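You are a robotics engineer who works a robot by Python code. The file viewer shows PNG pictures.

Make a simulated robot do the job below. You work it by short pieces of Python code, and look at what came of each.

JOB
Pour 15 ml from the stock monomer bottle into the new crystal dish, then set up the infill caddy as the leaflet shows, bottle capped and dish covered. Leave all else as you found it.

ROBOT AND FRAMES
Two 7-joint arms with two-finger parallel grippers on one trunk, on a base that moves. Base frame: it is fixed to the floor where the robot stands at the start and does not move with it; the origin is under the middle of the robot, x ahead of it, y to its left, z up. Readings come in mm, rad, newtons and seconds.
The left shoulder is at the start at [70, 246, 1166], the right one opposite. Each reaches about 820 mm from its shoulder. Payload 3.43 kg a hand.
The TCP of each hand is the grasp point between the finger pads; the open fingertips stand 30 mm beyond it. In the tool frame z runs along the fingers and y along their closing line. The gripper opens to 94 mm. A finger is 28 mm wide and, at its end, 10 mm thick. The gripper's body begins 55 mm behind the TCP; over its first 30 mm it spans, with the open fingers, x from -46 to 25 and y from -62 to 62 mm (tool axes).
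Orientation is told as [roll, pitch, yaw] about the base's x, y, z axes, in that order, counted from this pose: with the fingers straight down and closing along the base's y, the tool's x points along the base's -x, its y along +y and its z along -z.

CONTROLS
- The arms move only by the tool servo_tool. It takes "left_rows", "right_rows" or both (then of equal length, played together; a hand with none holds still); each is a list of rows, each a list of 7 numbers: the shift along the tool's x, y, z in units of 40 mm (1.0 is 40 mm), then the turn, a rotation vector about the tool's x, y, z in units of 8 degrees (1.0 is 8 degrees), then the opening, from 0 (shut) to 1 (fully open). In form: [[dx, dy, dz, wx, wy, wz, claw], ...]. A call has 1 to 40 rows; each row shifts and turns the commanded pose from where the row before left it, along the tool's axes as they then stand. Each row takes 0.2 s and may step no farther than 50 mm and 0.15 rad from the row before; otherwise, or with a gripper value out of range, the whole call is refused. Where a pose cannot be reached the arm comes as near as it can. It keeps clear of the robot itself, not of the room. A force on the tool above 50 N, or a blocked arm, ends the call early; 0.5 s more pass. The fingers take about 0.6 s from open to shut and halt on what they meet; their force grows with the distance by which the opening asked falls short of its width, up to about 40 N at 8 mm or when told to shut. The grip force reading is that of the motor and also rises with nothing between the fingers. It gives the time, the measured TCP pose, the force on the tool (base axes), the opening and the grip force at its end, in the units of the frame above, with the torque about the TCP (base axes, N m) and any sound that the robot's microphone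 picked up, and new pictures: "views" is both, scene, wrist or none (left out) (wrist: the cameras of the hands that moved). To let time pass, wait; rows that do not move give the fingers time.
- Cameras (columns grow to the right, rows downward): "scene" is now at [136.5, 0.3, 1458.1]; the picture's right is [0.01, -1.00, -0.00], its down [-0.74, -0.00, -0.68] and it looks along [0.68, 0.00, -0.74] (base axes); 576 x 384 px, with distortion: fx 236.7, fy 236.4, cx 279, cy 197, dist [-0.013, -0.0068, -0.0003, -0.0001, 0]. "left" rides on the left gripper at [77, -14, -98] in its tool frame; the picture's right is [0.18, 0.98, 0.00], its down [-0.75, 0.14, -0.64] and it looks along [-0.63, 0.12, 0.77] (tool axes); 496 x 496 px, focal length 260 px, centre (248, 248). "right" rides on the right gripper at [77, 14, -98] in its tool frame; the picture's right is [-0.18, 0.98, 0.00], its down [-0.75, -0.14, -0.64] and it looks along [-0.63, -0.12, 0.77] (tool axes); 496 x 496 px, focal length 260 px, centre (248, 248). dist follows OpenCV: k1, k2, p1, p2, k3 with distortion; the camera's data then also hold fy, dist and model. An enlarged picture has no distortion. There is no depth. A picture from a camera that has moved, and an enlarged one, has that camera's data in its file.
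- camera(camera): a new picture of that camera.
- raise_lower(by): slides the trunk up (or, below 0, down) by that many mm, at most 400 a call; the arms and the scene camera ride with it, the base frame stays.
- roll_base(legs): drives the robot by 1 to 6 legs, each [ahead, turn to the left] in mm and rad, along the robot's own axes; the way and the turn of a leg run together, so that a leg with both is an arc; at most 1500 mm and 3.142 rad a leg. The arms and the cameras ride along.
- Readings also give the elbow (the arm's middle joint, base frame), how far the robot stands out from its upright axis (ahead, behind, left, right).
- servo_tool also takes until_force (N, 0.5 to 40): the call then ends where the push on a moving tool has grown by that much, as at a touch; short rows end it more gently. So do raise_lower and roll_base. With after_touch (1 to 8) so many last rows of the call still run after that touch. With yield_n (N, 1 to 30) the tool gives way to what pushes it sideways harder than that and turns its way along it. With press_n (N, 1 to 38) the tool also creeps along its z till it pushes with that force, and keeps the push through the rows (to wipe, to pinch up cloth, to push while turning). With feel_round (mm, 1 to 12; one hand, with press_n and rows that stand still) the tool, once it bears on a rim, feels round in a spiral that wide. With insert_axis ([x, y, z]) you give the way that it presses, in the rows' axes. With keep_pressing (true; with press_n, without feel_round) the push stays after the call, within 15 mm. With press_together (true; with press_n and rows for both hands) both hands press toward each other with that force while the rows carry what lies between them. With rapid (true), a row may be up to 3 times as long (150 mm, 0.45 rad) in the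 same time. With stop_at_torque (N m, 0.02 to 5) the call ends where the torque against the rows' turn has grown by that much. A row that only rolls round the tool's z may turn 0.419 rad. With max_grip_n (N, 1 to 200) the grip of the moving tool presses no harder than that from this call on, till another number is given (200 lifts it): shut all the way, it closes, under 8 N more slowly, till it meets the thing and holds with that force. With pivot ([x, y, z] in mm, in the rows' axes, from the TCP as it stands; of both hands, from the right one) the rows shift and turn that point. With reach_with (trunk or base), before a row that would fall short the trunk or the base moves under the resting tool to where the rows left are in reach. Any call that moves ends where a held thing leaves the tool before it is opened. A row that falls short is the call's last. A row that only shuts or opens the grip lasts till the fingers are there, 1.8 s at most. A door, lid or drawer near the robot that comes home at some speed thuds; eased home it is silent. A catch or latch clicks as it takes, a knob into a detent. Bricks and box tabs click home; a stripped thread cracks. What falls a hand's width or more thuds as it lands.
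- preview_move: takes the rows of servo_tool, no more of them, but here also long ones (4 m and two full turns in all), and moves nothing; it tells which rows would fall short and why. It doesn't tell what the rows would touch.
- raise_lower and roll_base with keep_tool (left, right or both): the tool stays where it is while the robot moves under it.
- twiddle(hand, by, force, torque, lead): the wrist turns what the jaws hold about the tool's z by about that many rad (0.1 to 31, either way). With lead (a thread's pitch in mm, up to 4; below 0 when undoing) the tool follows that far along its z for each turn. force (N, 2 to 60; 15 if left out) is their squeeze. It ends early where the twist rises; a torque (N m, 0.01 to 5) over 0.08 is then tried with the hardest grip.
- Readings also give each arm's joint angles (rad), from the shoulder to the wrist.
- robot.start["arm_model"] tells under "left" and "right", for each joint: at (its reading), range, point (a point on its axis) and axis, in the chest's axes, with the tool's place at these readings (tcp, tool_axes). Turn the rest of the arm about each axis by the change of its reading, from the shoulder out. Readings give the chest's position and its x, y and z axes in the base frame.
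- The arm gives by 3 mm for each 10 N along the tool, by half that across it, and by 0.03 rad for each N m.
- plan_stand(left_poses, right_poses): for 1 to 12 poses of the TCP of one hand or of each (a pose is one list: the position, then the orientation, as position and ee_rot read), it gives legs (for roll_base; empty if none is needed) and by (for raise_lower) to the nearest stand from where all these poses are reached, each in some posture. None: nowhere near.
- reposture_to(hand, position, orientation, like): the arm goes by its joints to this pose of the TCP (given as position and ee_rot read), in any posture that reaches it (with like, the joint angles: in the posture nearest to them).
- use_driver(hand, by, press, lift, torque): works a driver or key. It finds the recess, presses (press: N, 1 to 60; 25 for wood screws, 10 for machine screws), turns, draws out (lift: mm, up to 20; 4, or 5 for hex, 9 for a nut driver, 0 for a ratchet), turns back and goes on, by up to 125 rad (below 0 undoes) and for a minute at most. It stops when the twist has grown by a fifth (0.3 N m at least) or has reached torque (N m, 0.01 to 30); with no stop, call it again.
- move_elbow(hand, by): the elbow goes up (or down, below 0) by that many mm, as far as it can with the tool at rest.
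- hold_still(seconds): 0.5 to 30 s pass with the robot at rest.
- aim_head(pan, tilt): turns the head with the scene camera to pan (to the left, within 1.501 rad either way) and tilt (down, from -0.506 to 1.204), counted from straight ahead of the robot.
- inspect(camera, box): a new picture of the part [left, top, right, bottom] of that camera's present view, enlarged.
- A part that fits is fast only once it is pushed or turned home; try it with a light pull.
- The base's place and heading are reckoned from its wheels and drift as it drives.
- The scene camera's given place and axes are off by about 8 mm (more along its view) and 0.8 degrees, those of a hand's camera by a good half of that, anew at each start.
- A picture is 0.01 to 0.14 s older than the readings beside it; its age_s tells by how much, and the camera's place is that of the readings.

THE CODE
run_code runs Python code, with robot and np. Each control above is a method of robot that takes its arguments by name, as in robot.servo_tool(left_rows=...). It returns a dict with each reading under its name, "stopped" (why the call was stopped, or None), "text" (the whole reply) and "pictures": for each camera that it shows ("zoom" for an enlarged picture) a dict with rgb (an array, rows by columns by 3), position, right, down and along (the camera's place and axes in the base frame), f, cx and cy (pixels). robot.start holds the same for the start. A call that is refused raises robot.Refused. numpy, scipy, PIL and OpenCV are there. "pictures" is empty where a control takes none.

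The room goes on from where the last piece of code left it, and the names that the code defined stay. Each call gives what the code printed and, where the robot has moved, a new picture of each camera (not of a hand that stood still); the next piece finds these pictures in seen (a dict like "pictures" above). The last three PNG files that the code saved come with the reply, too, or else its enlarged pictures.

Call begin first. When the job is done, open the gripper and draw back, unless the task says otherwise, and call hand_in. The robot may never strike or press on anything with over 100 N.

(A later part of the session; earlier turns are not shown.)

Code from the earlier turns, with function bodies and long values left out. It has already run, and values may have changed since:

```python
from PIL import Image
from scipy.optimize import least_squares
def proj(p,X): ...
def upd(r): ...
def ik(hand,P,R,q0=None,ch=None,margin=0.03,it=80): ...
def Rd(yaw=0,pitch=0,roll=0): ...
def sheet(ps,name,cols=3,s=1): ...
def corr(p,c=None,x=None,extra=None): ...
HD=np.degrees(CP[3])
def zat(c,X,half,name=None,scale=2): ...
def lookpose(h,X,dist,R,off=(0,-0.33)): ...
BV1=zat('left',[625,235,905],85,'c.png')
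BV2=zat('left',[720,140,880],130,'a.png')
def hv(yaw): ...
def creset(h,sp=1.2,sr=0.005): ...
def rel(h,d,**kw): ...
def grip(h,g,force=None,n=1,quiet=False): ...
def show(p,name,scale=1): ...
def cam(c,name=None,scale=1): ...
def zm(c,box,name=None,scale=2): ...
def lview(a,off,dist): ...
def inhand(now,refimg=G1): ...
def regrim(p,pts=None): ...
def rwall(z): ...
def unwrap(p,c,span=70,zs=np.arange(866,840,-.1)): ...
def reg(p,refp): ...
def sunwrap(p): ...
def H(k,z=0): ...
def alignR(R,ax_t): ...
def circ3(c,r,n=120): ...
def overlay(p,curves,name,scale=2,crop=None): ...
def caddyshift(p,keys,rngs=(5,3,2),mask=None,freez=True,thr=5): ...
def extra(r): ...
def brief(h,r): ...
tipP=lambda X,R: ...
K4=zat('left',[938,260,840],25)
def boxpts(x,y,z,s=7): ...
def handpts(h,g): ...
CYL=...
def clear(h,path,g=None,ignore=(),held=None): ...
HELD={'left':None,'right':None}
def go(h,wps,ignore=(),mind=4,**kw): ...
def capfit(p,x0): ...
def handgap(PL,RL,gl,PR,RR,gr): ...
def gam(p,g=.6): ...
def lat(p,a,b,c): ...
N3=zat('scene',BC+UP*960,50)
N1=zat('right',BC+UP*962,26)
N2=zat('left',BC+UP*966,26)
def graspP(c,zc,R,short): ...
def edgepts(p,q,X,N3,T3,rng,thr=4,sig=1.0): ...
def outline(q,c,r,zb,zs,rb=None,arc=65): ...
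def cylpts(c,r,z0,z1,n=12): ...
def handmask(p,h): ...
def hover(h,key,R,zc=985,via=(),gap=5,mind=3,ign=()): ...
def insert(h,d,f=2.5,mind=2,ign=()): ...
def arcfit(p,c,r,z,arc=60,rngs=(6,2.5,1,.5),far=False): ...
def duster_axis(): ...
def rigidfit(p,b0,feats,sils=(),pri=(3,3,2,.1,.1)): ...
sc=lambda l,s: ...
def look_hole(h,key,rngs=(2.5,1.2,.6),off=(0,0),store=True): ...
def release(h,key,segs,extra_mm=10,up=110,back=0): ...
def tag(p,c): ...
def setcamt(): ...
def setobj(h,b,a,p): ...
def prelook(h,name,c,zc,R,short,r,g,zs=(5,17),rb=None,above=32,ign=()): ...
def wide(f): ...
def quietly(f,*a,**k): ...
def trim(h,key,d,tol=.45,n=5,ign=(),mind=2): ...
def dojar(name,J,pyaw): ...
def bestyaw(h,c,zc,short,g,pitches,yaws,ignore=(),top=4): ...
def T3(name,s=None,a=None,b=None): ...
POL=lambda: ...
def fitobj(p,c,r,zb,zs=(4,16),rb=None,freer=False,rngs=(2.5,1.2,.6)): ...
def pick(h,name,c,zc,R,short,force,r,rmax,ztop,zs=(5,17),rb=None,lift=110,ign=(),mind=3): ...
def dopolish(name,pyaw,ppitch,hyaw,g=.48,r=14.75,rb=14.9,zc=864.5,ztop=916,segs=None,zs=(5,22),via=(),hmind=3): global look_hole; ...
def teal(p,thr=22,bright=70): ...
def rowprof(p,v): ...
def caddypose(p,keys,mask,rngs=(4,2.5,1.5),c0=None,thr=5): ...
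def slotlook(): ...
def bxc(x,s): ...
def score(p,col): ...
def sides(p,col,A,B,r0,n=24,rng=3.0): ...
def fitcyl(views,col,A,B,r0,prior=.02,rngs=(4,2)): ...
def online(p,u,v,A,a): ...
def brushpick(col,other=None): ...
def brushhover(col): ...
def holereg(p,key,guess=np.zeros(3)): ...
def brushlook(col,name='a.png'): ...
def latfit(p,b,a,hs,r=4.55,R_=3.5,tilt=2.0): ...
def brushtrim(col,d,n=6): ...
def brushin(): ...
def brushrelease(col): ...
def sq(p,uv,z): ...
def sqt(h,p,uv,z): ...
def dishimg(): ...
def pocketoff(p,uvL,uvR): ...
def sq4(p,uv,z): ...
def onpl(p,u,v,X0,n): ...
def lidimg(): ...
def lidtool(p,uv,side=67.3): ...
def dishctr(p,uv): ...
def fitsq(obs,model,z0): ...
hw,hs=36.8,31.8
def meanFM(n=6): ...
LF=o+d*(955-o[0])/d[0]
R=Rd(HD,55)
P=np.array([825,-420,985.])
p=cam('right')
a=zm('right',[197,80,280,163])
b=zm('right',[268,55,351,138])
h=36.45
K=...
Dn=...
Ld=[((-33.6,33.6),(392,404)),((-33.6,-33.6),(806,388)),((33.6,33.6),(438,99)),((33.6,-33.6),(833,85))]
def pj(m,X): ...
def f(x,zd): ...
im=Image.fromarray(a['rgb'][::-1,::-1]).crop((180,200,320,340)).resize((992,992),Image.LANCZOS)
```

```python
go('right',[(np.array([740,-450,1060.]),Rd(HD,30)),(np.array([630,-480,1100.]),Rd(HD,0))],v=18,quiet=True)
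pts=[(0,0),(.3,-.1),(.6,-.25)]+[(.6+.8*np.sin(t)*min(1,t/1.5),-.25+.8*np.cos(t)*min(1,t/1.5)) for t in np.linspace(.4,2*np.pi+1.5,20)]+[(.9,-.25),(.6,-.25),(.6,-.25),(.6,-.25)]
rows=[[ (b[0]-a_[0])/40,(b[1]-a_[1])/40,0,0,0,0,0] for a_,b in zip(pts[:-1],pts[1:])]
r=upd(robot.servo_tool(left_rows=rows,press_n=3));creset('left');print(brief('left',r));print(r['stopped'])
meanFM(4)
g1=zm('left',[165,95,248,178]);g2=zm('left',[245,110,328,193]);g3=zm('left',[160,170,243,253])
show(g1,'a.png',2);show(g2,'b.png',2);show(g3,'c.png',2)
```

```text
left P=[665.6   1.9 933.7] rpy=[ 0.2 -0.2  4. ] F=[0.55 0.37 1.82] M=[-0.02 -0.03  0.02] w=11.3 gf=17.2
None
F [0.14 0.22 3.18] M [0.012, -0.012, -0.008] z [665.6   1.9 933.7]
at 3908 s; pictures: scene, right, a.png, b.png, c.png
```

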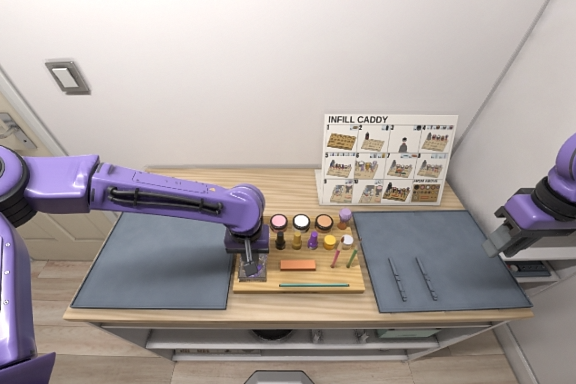

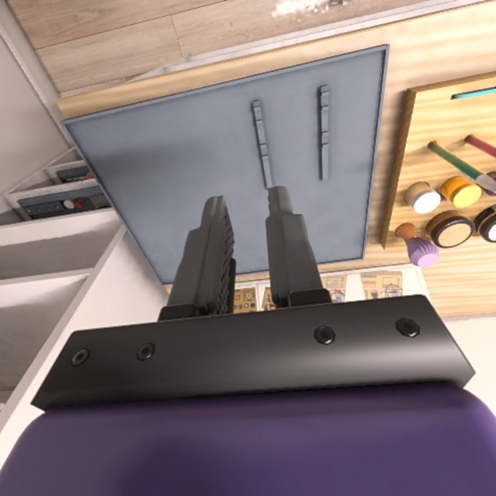

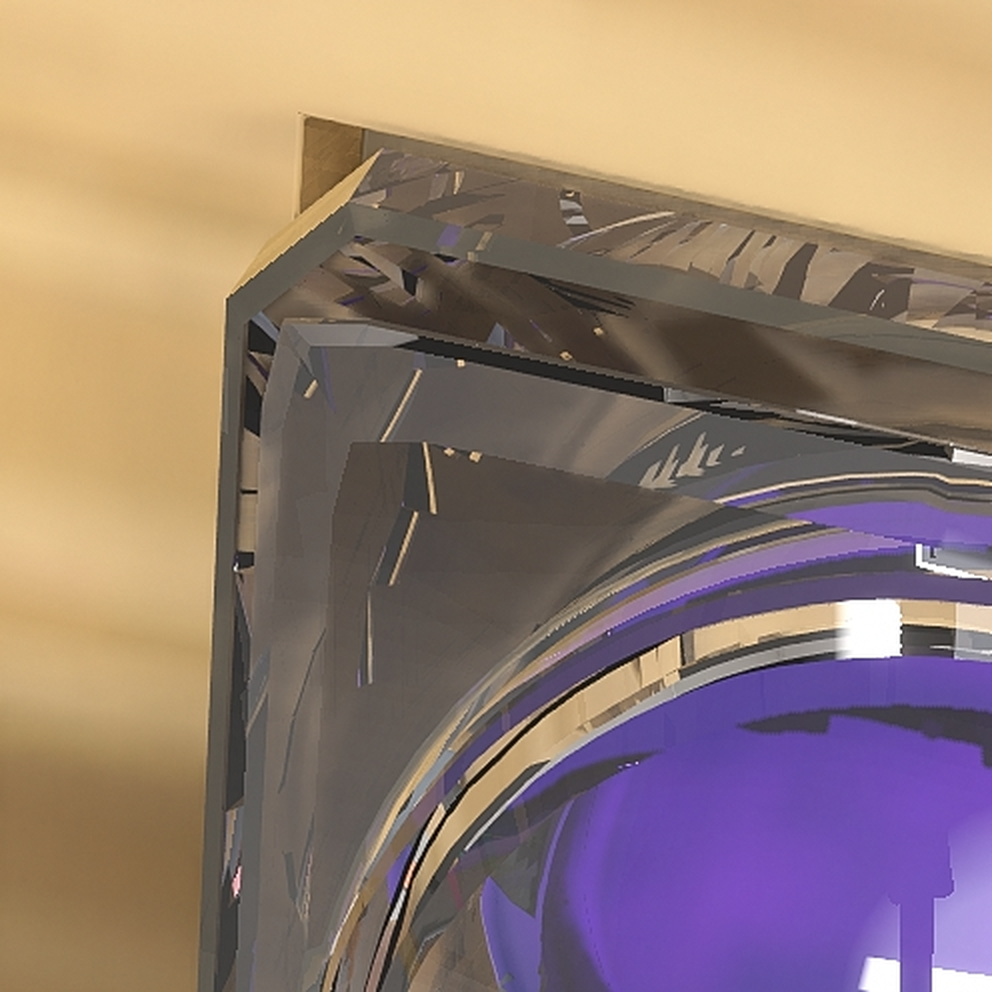

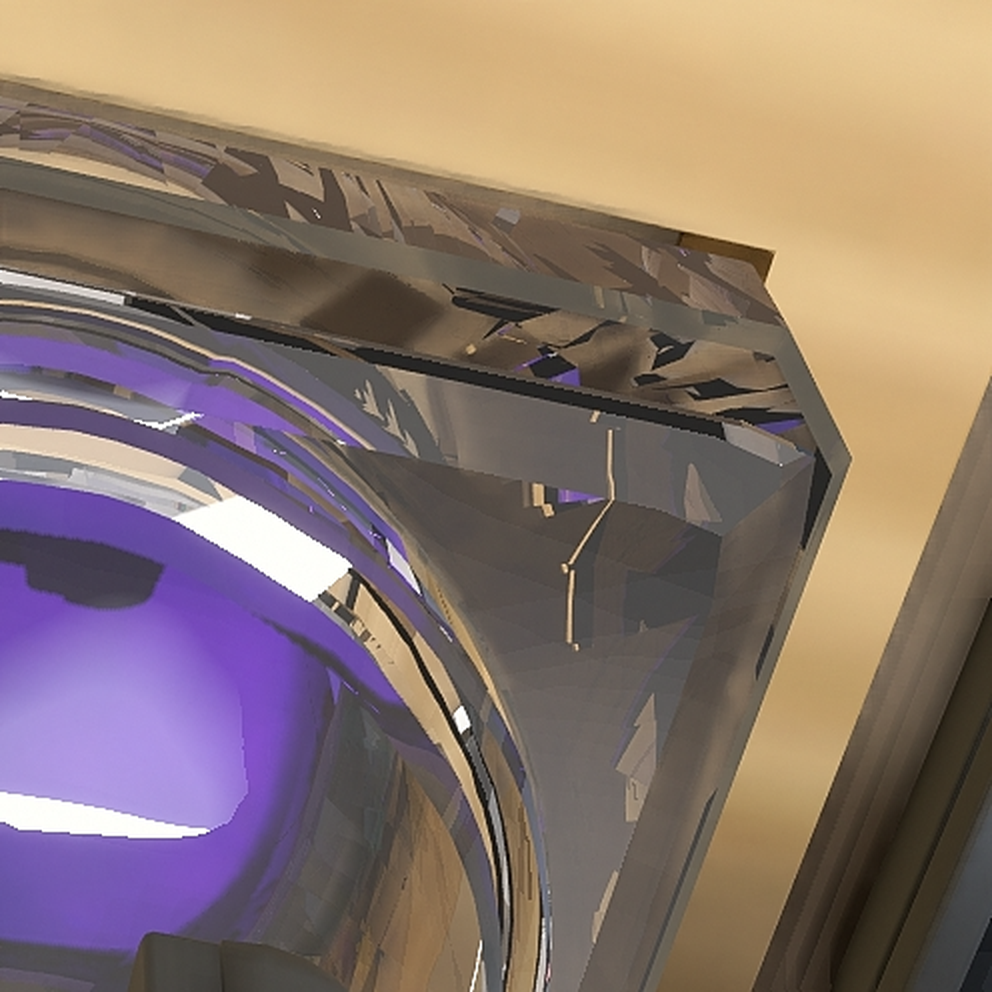

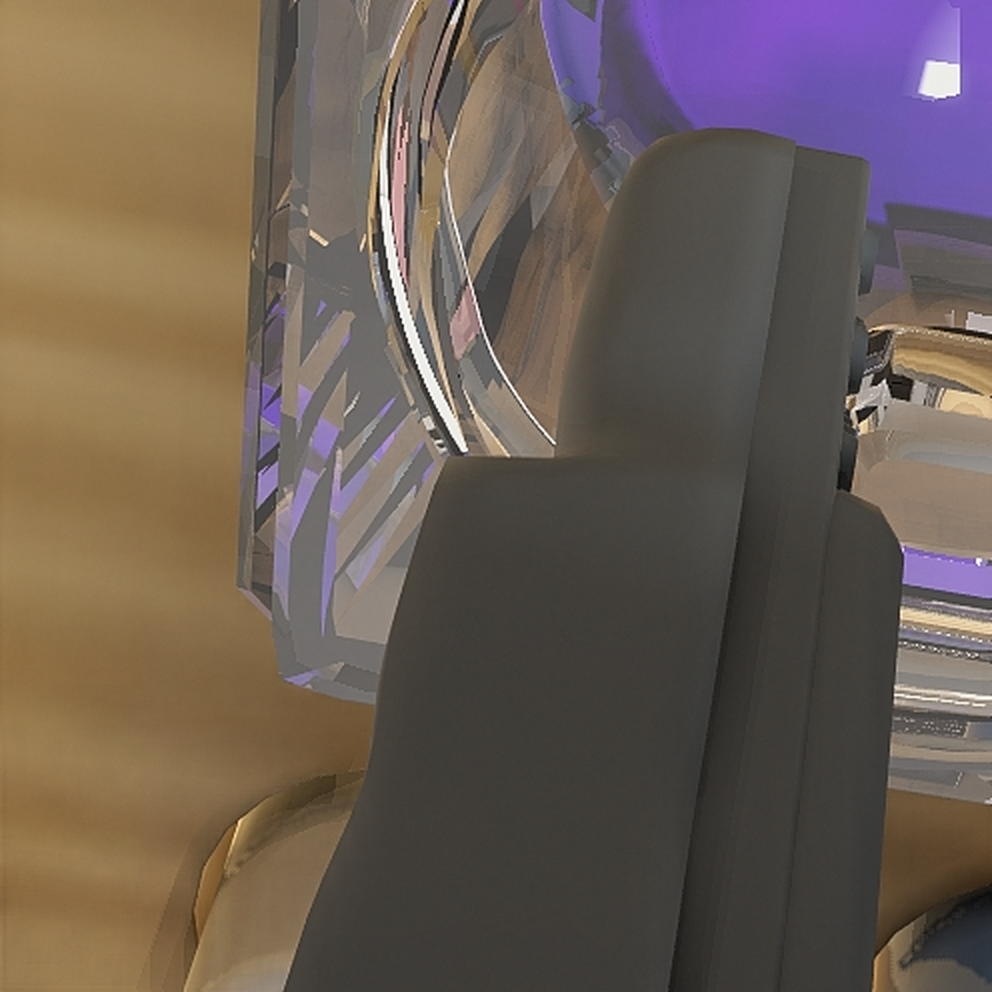

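```python
xd=fitsq([(g1,227,299),(g1,351,203),(g2,785,325),(g2,853,458),(g3,237,587)],[(hs,-hw),(hw,-hs),(hw,hs),(hs,hw),(-hs,-hw)],57)
for hl in(33.5,33.7):xl=fitsq([(g1,285,320),(g2,812,455),(g3,280,680)],[(hl,-hl),(hl,hl),(-hl,-hl)],48.7)
xp=fitsq([(g1,303,113),(g2,776,250)],[(36.45,-36.45),(36.45,36.45)],76)
print('dish - pocket (tool axes)',xd[:3]-xp[:3])
```

```text
[ 1.31 -0.12 53.34] 0.14 [ 0.03  0.04 -0.01  0.15  0.08 -0.17  0.    0.06 -0.09 -0.08]
[ 0.71 -0.06 48.42] 0.05 [ 0.05  0.1   0.02 -0.08 -0.08 -0.02]
[ 0.26  0.   49.27] 0.05 [ 0.06  0.1   0.02 -0.08 -0.08 -0.02]
[-0.08 -0.87 73.98] 0.14 [-0.  0.  0.  0.]
dish - pocket (tool axes) [  1.39   0.76 -20.64]
at 3908 s; pictures: none, as the robot has not moved
```

```python
rows=[[-.12/40,-.06/40,0,0,0,0,0]]*10+[[0]*7]*2
r=upd(robot.servo_tool(left_rows=rows,press_n=3));creset('left');print(brief('left',r))
meanFM(2)
r=rel('left',[0,0,.7],v=.4,ignore=('dish',));meanFM(2)
r=grip('left',.3,n=4);HELD['left']=None
g1=zm('left',[165,95,248,178]);g2=zm('left',[245,110,328,193]);g3=zm('left',[160,170,243,253])
show(g1,'a.png',2);show(g2,'b.png',2);show(g3,'c.png',2)
```

```text
left P=[667.4   2.2 932. ] rpy=[0.3 0.2 4. ] F=[-1.94  1.56  2.58] M=[0.04 0.   0.  ] w=11.3 gf=18.1
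F [-1.62  0.45  0.31] M [0.0, 0.11, 0.015] z [667.5   2.2 932. ]
left P=[667.1   2.3 933. ] rpy=[0.2 0.  4. ] F=[-0.3  0.1 -0.1] M=[0.   0.02 0.05] w=11.3 gf=17.7
F [-0.6   0.24 -0.26] M [0.03, 0.035, -0.005] z [667.1   2.3 932.8]
left P=[667.6   2.2 932.7] rpy=[0.2 0.  4. ] F=[-0.21  0.05  0.07] M=[ 0.   -0.04 -0.01] w=28.3 gf=0.1
at 3916 s; pictures: scene, left, a.png, b.png, c.png
```

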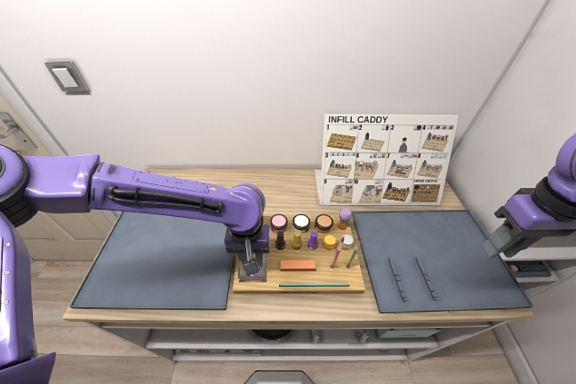

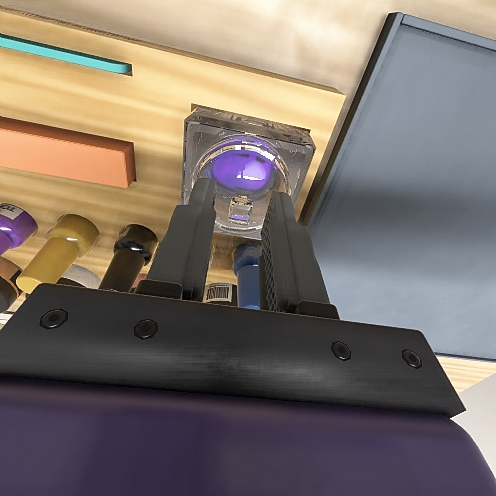

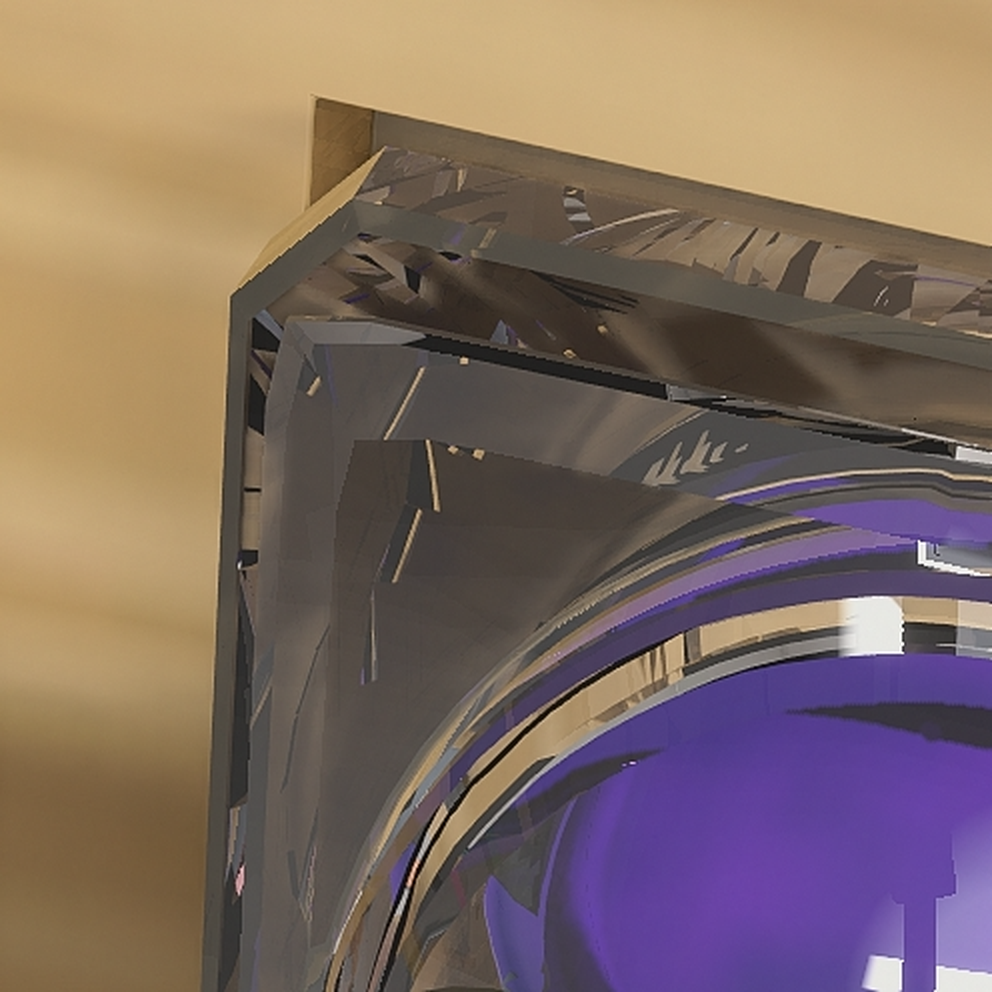

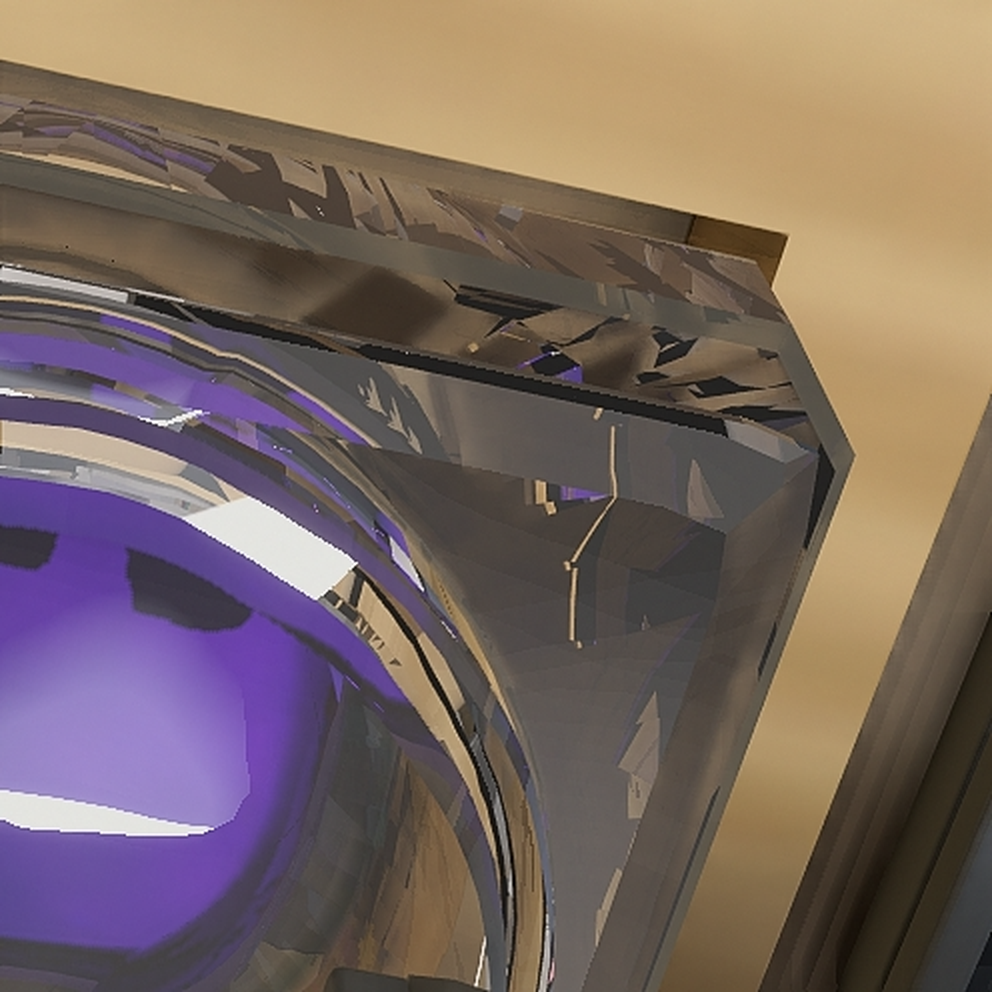

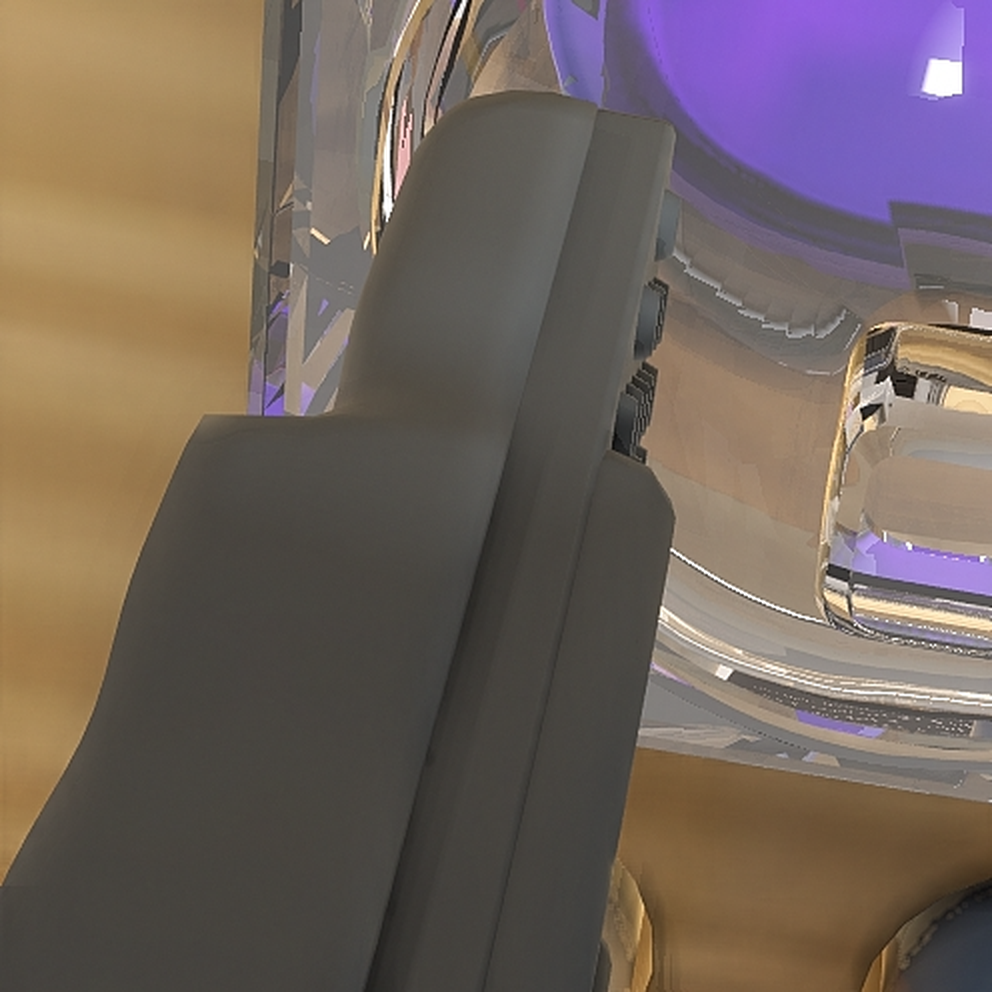

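```python
r=rel('left',[0,0,50],v=5,ignore=('dish',),quiet=True)
CYL['dish']=[(667,2.3,49,890),(667,2.3,30,902),(667,2.3,10,914)]
r=grip('left',1,n=2,quiet=True)
a=zat('left',np.array([667,2.3,885.]),55);Image.fromarray(a['rgb'][::-1,::-1]).resize((992,992),Image.LANCZOS).save('a.png')
X=np.array([667,2.3,880.])
for yw in(-50,-65,-86):
  for pt in(50,60):
    R=Rd(yw,pt);P=lookpose('left',X,230,R,(0,-0.48));print(yw,pt,P,np.round(ik('left',P,R)[1:3],2),list(clear('left',[(P,R)]).items())[:2])
```

```text
-50 50 [612.14  67.82 977.19] [37.56  0.07] [('dish', (67.8, 'finger')), ('blue', (88.6, 'finger'))]
-50 60 [602.13  79.76 960.88] [35.84  0.07] [('dish', (63.1, 'finger')), ('mats', (76.9, 'camera'))]
-65 50 [630.97  79.79 977.19] [0. 0.] [('dish', (67.8, 'finger')), ('blue', (74.5, 'finger'))]
-65 60 [624.38  93.91 960.88] [0.02 0.  ] [('dish', (63.1, 'finger')), ('mats', (69.9, 'camera'))]
-86 50 [661.13  87.55 977.19] [0.05 0.  ] [('blue', (53.1, 'finger')), ('dish', (67.8, 'finger'))]
-86 60 [660.04 103.1  960.88] [0. 0.] [('blue', (55.1, 'finger')), ('dish', (63.1, 'finger'))]
at 3920 s; pictures: scene, left, a.png
```

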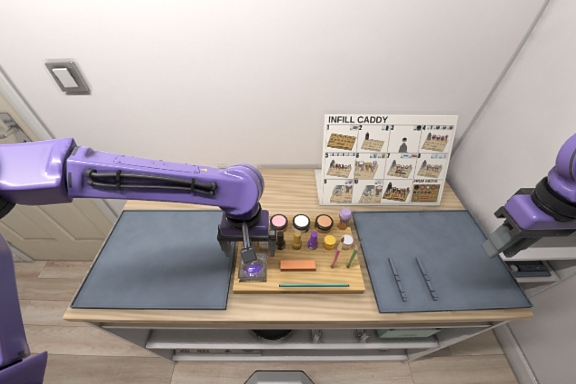

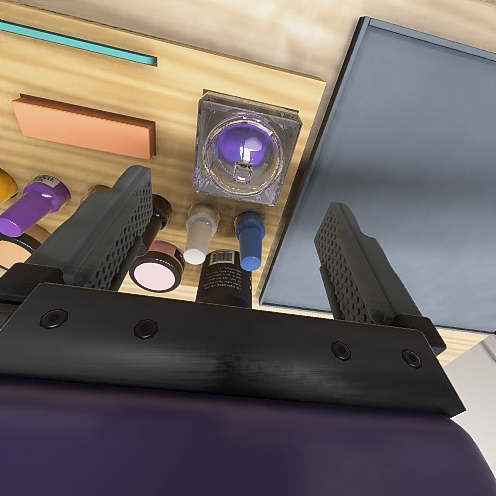

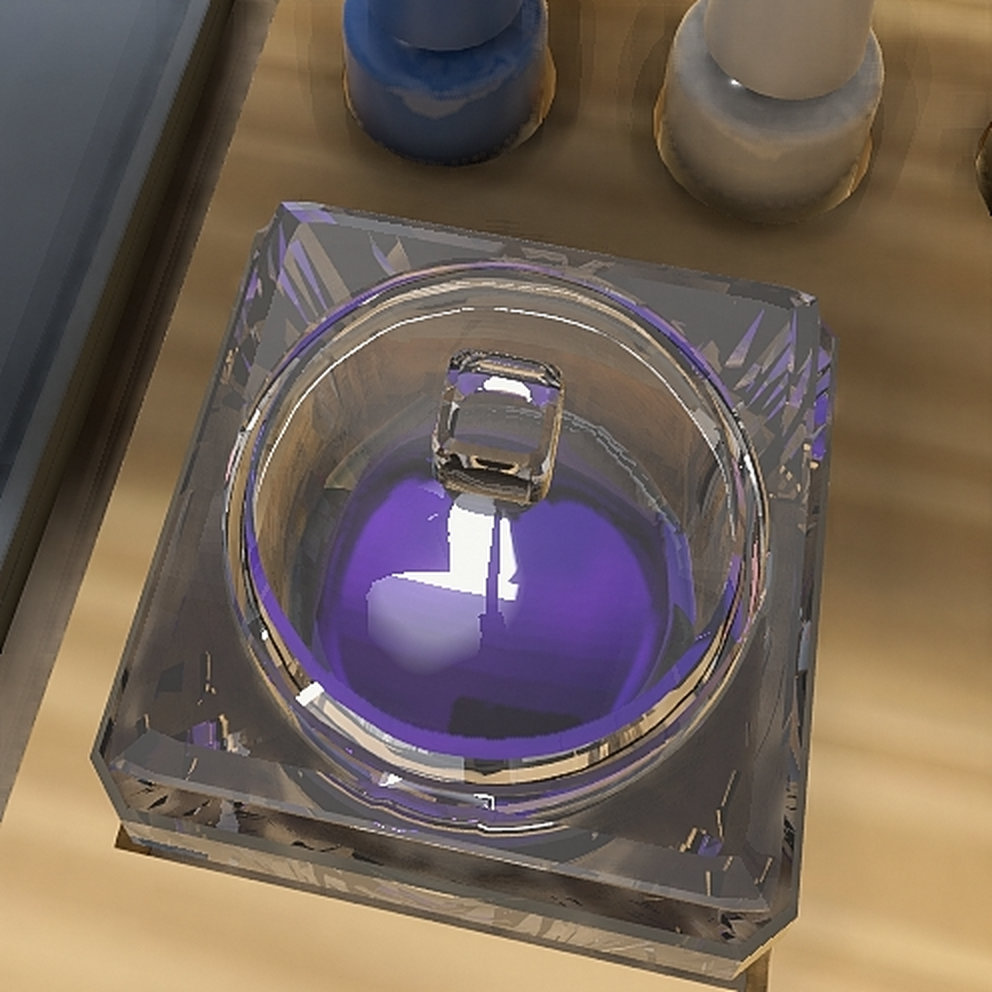

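```python
R=Rd(-80,60);P=lookpose('left',X,260,R,(0,-0.48));print(P)
go('left',[(np.array([655,120,1030.]),Rd(-10,5)),(np.array([650,170,1020.]),Rd(-60,30)),(P,R)],v=14)
p=cam('left')
a=zat('left',np.array([667,2.3,882.]),55);Image.fromarray(a['rgb'][::-1,::-1]).resize((992,992),Image.LANCZOS).save('a.png')
b=zat('left',np.array([807.7,18.6,915.]),85);Image.fromarray(b['rgb'][::-1,::-1]).resize((992,992),Image.LANCZOS).save('b.png')
```

```text
[643.26 129.99 969.05]
left P=[642.9 129.5 968.8] rpy=[ -0.2 -60.3 -79.8] F=[-0.1 -0.5 -0.6] M=[-0.03 -0.01  0.01] w=94.1 gf=0.2
at 3928 s; pictures: scene, left, a.png, b.png
```

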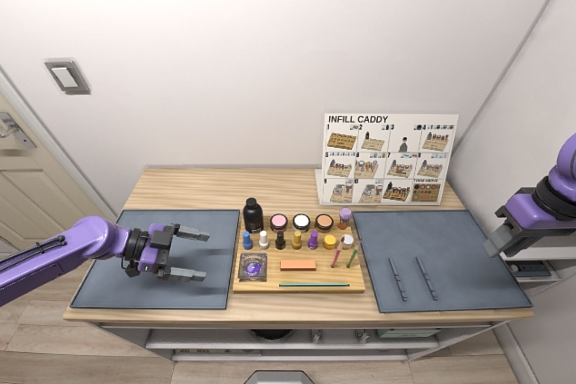

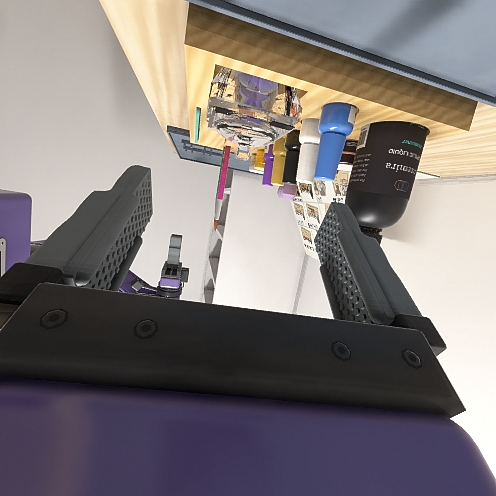

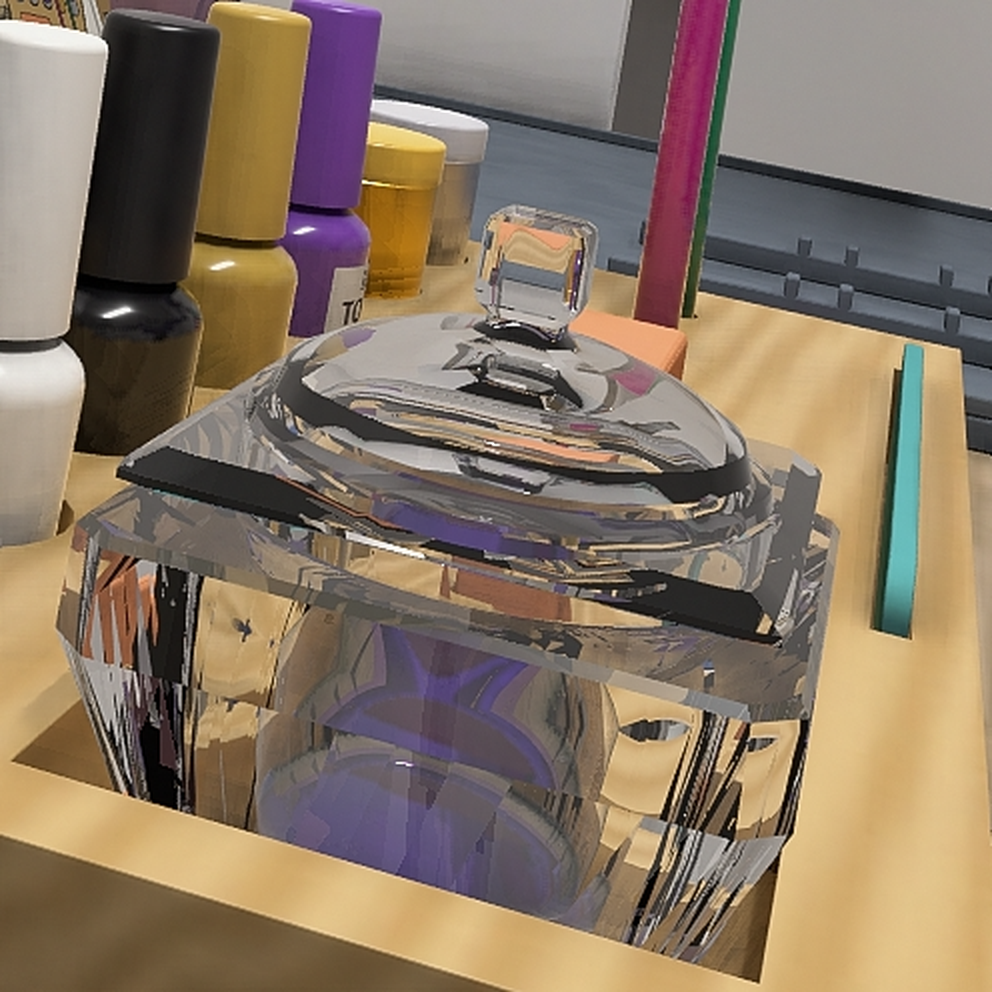

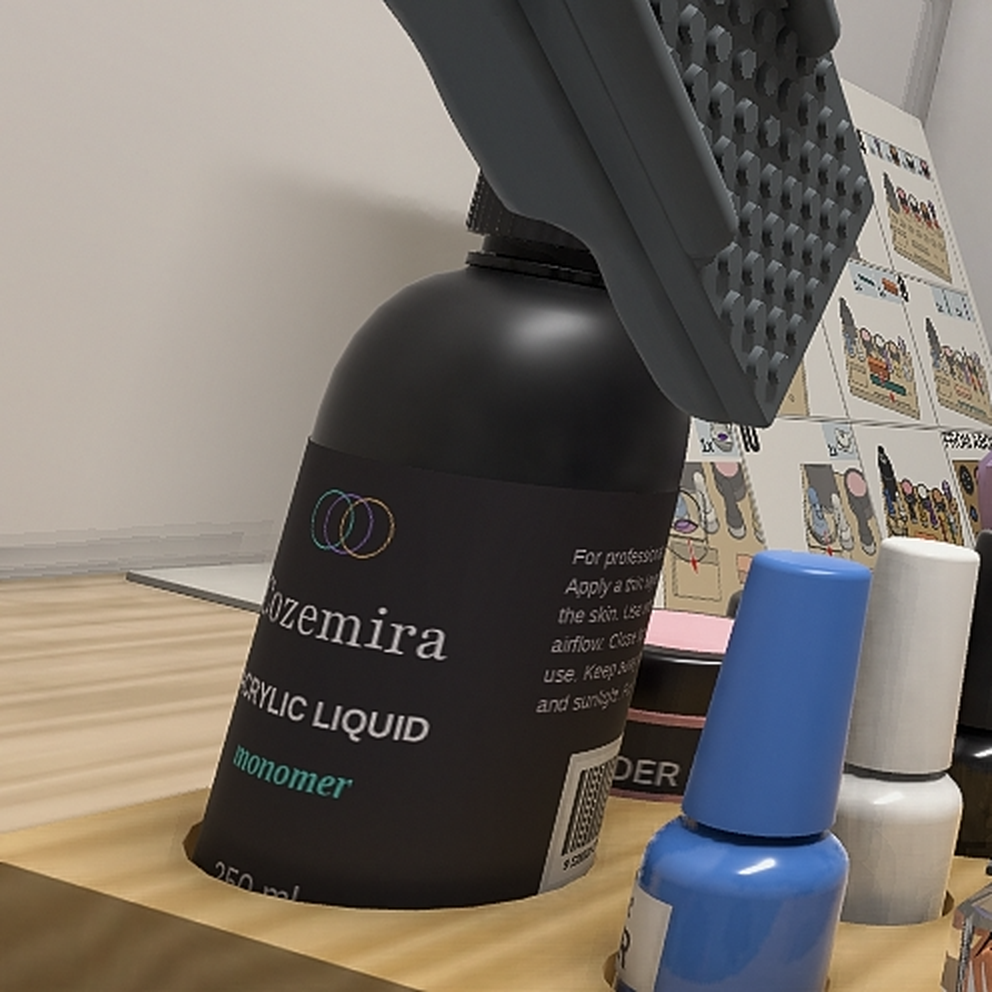

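```python
def flip(u,v):return (992-u,992-v)
n=hv(HD+90);Dc=np.array([667,2.3,880.])
for nm,uv,hh in(('lid far',(118,476),33.5),('lid near',(780,643),33.5),('dish far',(104,536),36.8),('dish near',(748,721),36.8),('pocket far',(12,762),36.45),('pocket near',(758,982),36.45)):
    Y=onpl(a,*flip(*uv),Dc+n*hh,n);print(nm,Y.round(1),((Y-Dc)@hv(HD)).round(1))
R=Rd(-62,55);Xc=np.array([807.7,18.6,960.]);P=lookpose('left',Xc,250,R,(0,-0.45));print(P,ik('left',P,R)[1:3])
go('left',[(np.array([660,170,1030.]),Rd(-70,55)),(P,R)],v=14)
b=zat('left',Xc,35);Image.fromarray(b['rgb'][::-1,::-1]).resize((992,992),Image.LANCZOS).save('b.png')
pics=[(k_,v['cam'],np.round(v['position']).tolist()) for k_,v in list(globals().items()) if isinstance(v,dict) and 'rgb' in v and 'cam' in v];print(pics)
```

```text
lid far [697.5  37.9 884.3] 32.8
lid near [631.3  33.5 884.7] -33.6
dish far [696.5  41.1 879.7] 31.9
dish near [632.8  37.  878.6] -31.8
pocket far [701.4  41.1 857.7] 36.9
pocket near [628.8  36.3 857.8] -35.9
[ 752.31  118.62 1050.77] (np.float64(0.06643859561421853), np.float64(8.815432298216952e-05))
left P=[ 752.6  118.7 1050.6] rpy=[  0.2 -54.9 -62.3] F=[-0.4  0.2 -0.1] M=[0.02 0.01 0.  ] w=94.1 gf=0.0
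[('p', 'left', [608.0, 248.0, 950.0]), ('a', 'left', [608.0, 248.0, 950.0]), ('q', 'scene', [386.0, -87.0, 1459.0]), ('e1', 'left', [664.0, 398.0, 996.0]), ('e2', 'left', [665.0, 398.0, 989.0]), ('ZC', 'scene', [398.0, -83.0, 1462.0]), ('L0', 'left', [664.0, -76.0, 1149.0]), ('Rr0', 'right', [660.0, -159.0, 1150.0]), ('p1', 'scene', [398.0, -83.0, 1548.0]), ('p2', 'scene', [398.0, -83.0, 1548.0]), ('b', 'left', [682.0, 223.0, 1044.0]), ('A_', 'left', [744.0, 397.0, 1108.0]), ('B_', 'left', [602.0, 383.0, 1074.0]), ('SB', 'scene', [398.0, -83.0, 1460.0]), ('SL', 'scene', [398.0, -83.0, 1460.0]), ('BV1', 'left', [506.0, 365.0, 1185.0]), ('BV2', 'left', [602.0, 211.0, 1158.0]), ('KV1', 'left', [827.0, 231.0, 1071.0]), ('KV2', 'left', [865.0, 371.0, 1061.0]), ('DU1', 'left', [568.0, 319.0, 1143.0]), ('DU2', 'scene', [398.0, -83.0, 1549.0]), ('ref', 'scene', [399.0, -83.0, 1548.0]), ('cq', 'left', [504.0, 316.0, 947.0]), ('G0', 'left', [516.0, 290.0, 899.0]), ('G1', 'left', [515.0, 290.0, 900.0]), ('pS', 'scene', [398.0, -83.0, 1441.0]), ('DRY', 'scene', [398.0, -83.0, 1546.0]), ('now', 'left', [635.0, 491.0, 1018.0]), ('HV', 'left', [682.0, 30.0, 939.0]), ('G2', 'left', [684.0, 30.0, 901.0]), ('FL', 'left', [784.0, 180.0, 1138.0]), ('FR', 'right', [524.0, -472.0, 1282.0]), ('K3', 'left', [832.0, 233.0, 984.0]), ('K4', 'left', [749.0, 222.0, 940.0]), ('KG', 'left', [604.0, 240.0, 971.0]), ('RB', 'right', [674.0, -94.0, 919.0]), ('N1', 'right', [675.0, -94.0, 919.0]), ('N2', 'left', [848.0, 86.0, 1162.0]), ('N3', 'scene', [398.0, -83.0, 1446.0]), ('pz', 'left', [726.0, -188.0, 1007.0]), ('f1', 'left', [698.0, 291.0, 994.0]), ('SR1', 'scene', [398.0, -83.0, 1450.0]), ('A0', 'right', [684.0, -420.0, 1201.0]), ('A1', 'right', [684.0, -560.0, 1201.0]), ('p_', 'scene', [398.0, -83.0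, 1454.0]), ('d1', 'left', [595.0, 405.0, 1031.0]), ('d2', 'left', [548.0, 413.0, 925.0]), ('pA', 'right', [626.0, -398.0, 1007.0]), ('pB', 'right', [745.0, -294.0, 1006.0]), ('SV', 'right', [812.0, -468.0, 1066.0]), ('F1', 'right', [765.0, -479.0, 1037.0]), ('F2', 'right', [867.0, -442.0, 1003.0]), ('HL', 'left', [531.0, 247.0, 1040.0]), ('HR', 'right', [603.0, 69.0, 1015.0]), ('HR2', 'right', [602.0, 69.0, 1015.0]), ('HR3', 'right', [604.0, 36.0, 1046.0]), ('FZ', 'right', [581.0, -12.0, 1091.0]), ('lp', 'left', [532.0, 231.0, 1016.0]), ('BI', 'right', [614.0, -627.0, 995.0]), ('BJ', 'right', [673.0, -195.0, 1015.0]), ('s1', 'scene', [398.0, -83.0, 1446.0]), ('l1', 'left', [595.0, 405.0, 1031.0]), ('l2', 'left', [548.0, 413.0, 925.0]), ('d3', 'left', [663.0, 397.0, 1030.0]), ('d4', 'left', [664.0, 398.0, 990.0]), ('d5', 'left', [664.0, 397.0, 990.0]), ('e0', 'left', [664.0, 397.0, 990.0]), ('e3', 'left', [664.0, 397.0, 994.0]), ('e4', 'left', [664.0, 397.0, 994.0]), ('e5', 'left', [664.0, 397.0, 990.0]), ('e6', 'left', [664.0, 397.0, 994.0]), ('e7', 'left', [581.0, 131.0, 1020.0]), ('z1', 'left', [591.0, -17.0, 1035.0]), ('e8', 'left', [585.0, 68.0, 1020.0]), ('l3', 'left', [699.0, 290.0, 1039.0]), ('l3k', 'left', [699.0, 290.0, 1039.0]), ('l4', 'left', [698.0, 290.0, 988.0]), ('f0', 'left', [698.0, 290.0, 988.0]), ('f2', 'left', [591.0, -17.0, 1040.0]), ('f3', 'left', [589.0, -16.0, 1032.0]), ('f4', 'left', [589.0, -17.0, 1033.0]), ('g1', 'left', [591.0, -18.0, 1030.0]), ('g2', 'left', [591.0, -18.0, 1030.0]), ('g3', 'left', [591.0, -18.0, 1030.0])]
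at 3933 s; pictures: scene, left, b.png
```

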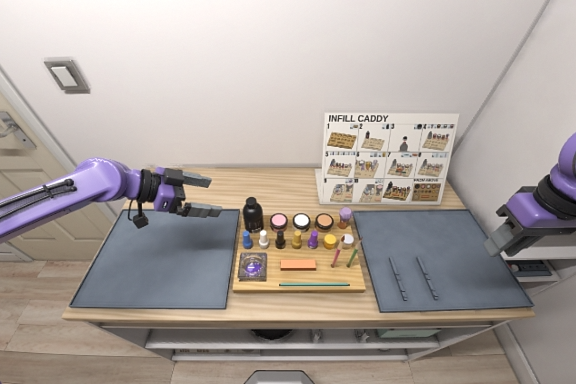

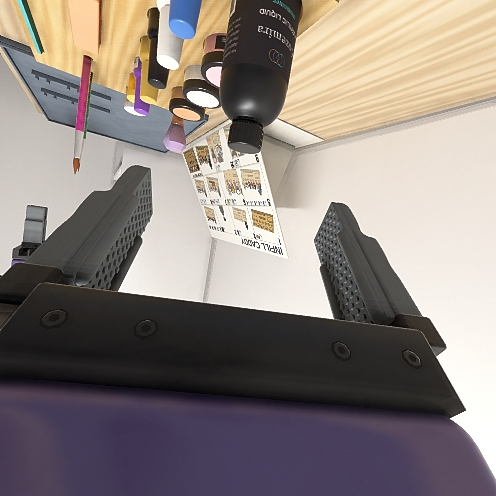

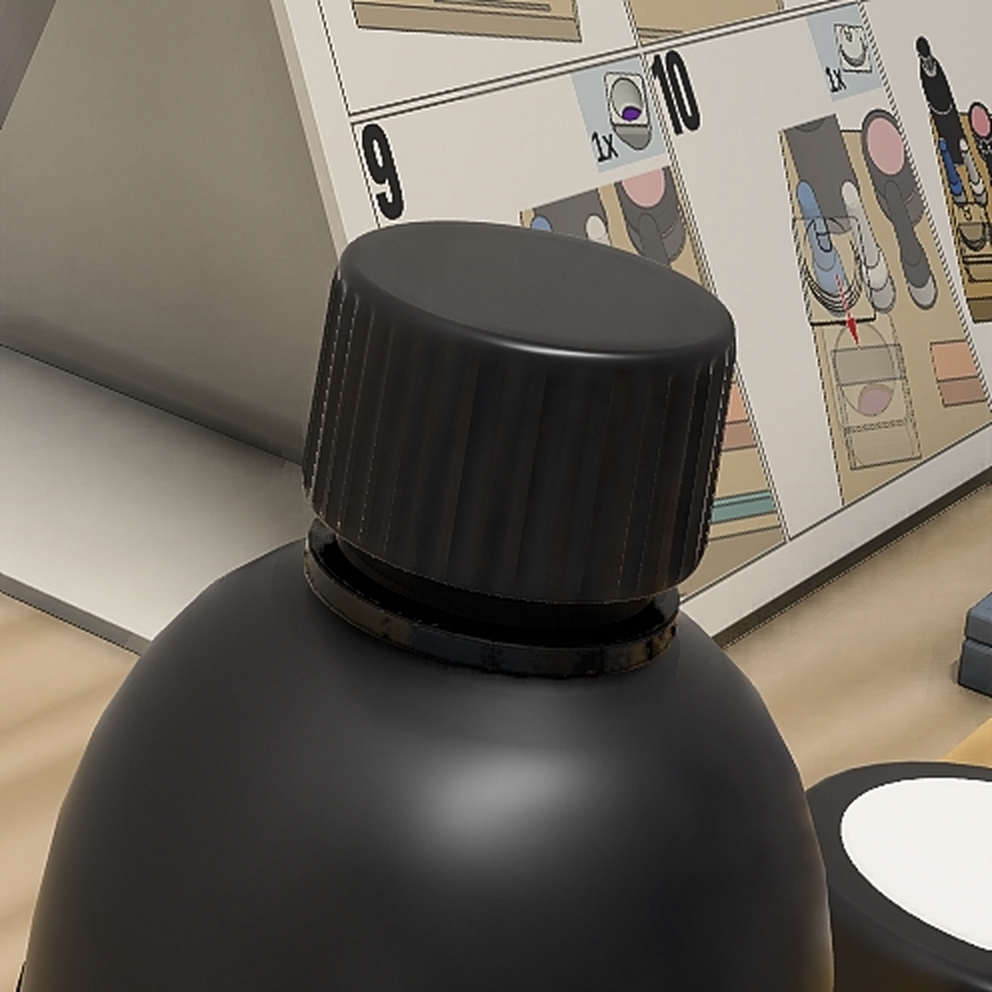

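```python
sheet([gam(x['rgb'],.55) if False else (255*(x['rgb']/255.)**.55).astype(np.uint8) for x in (BV1,BV2,N1,N2,N3,K4)],'a.png',3,.9)
show(BV2,'b.png',2)
n=(b['position']-Xc)*[1,1,0];n/=np.linalg.norm(n);C0=np.array([807.7,18.6,960])
for nm,uv,rr in(('cap top front',(530,352),13.3),('cap bottom front',(497,595),14),('ring top front',(487,640),13),('ring bottom front',(483,668),13)):
    print(nm,onpl(b,*flip(*uv),C0+n*rr,n).round(1))
```

```text
cap top front [800.2  29.6 974.7]
cap bottom front [799.5  30.  958.5]
ring top front [800.2  29.3 955. ]
ring bottom front [800.2  29.2 953.1]
at 3933 s; pictures: a.png, b.png
```

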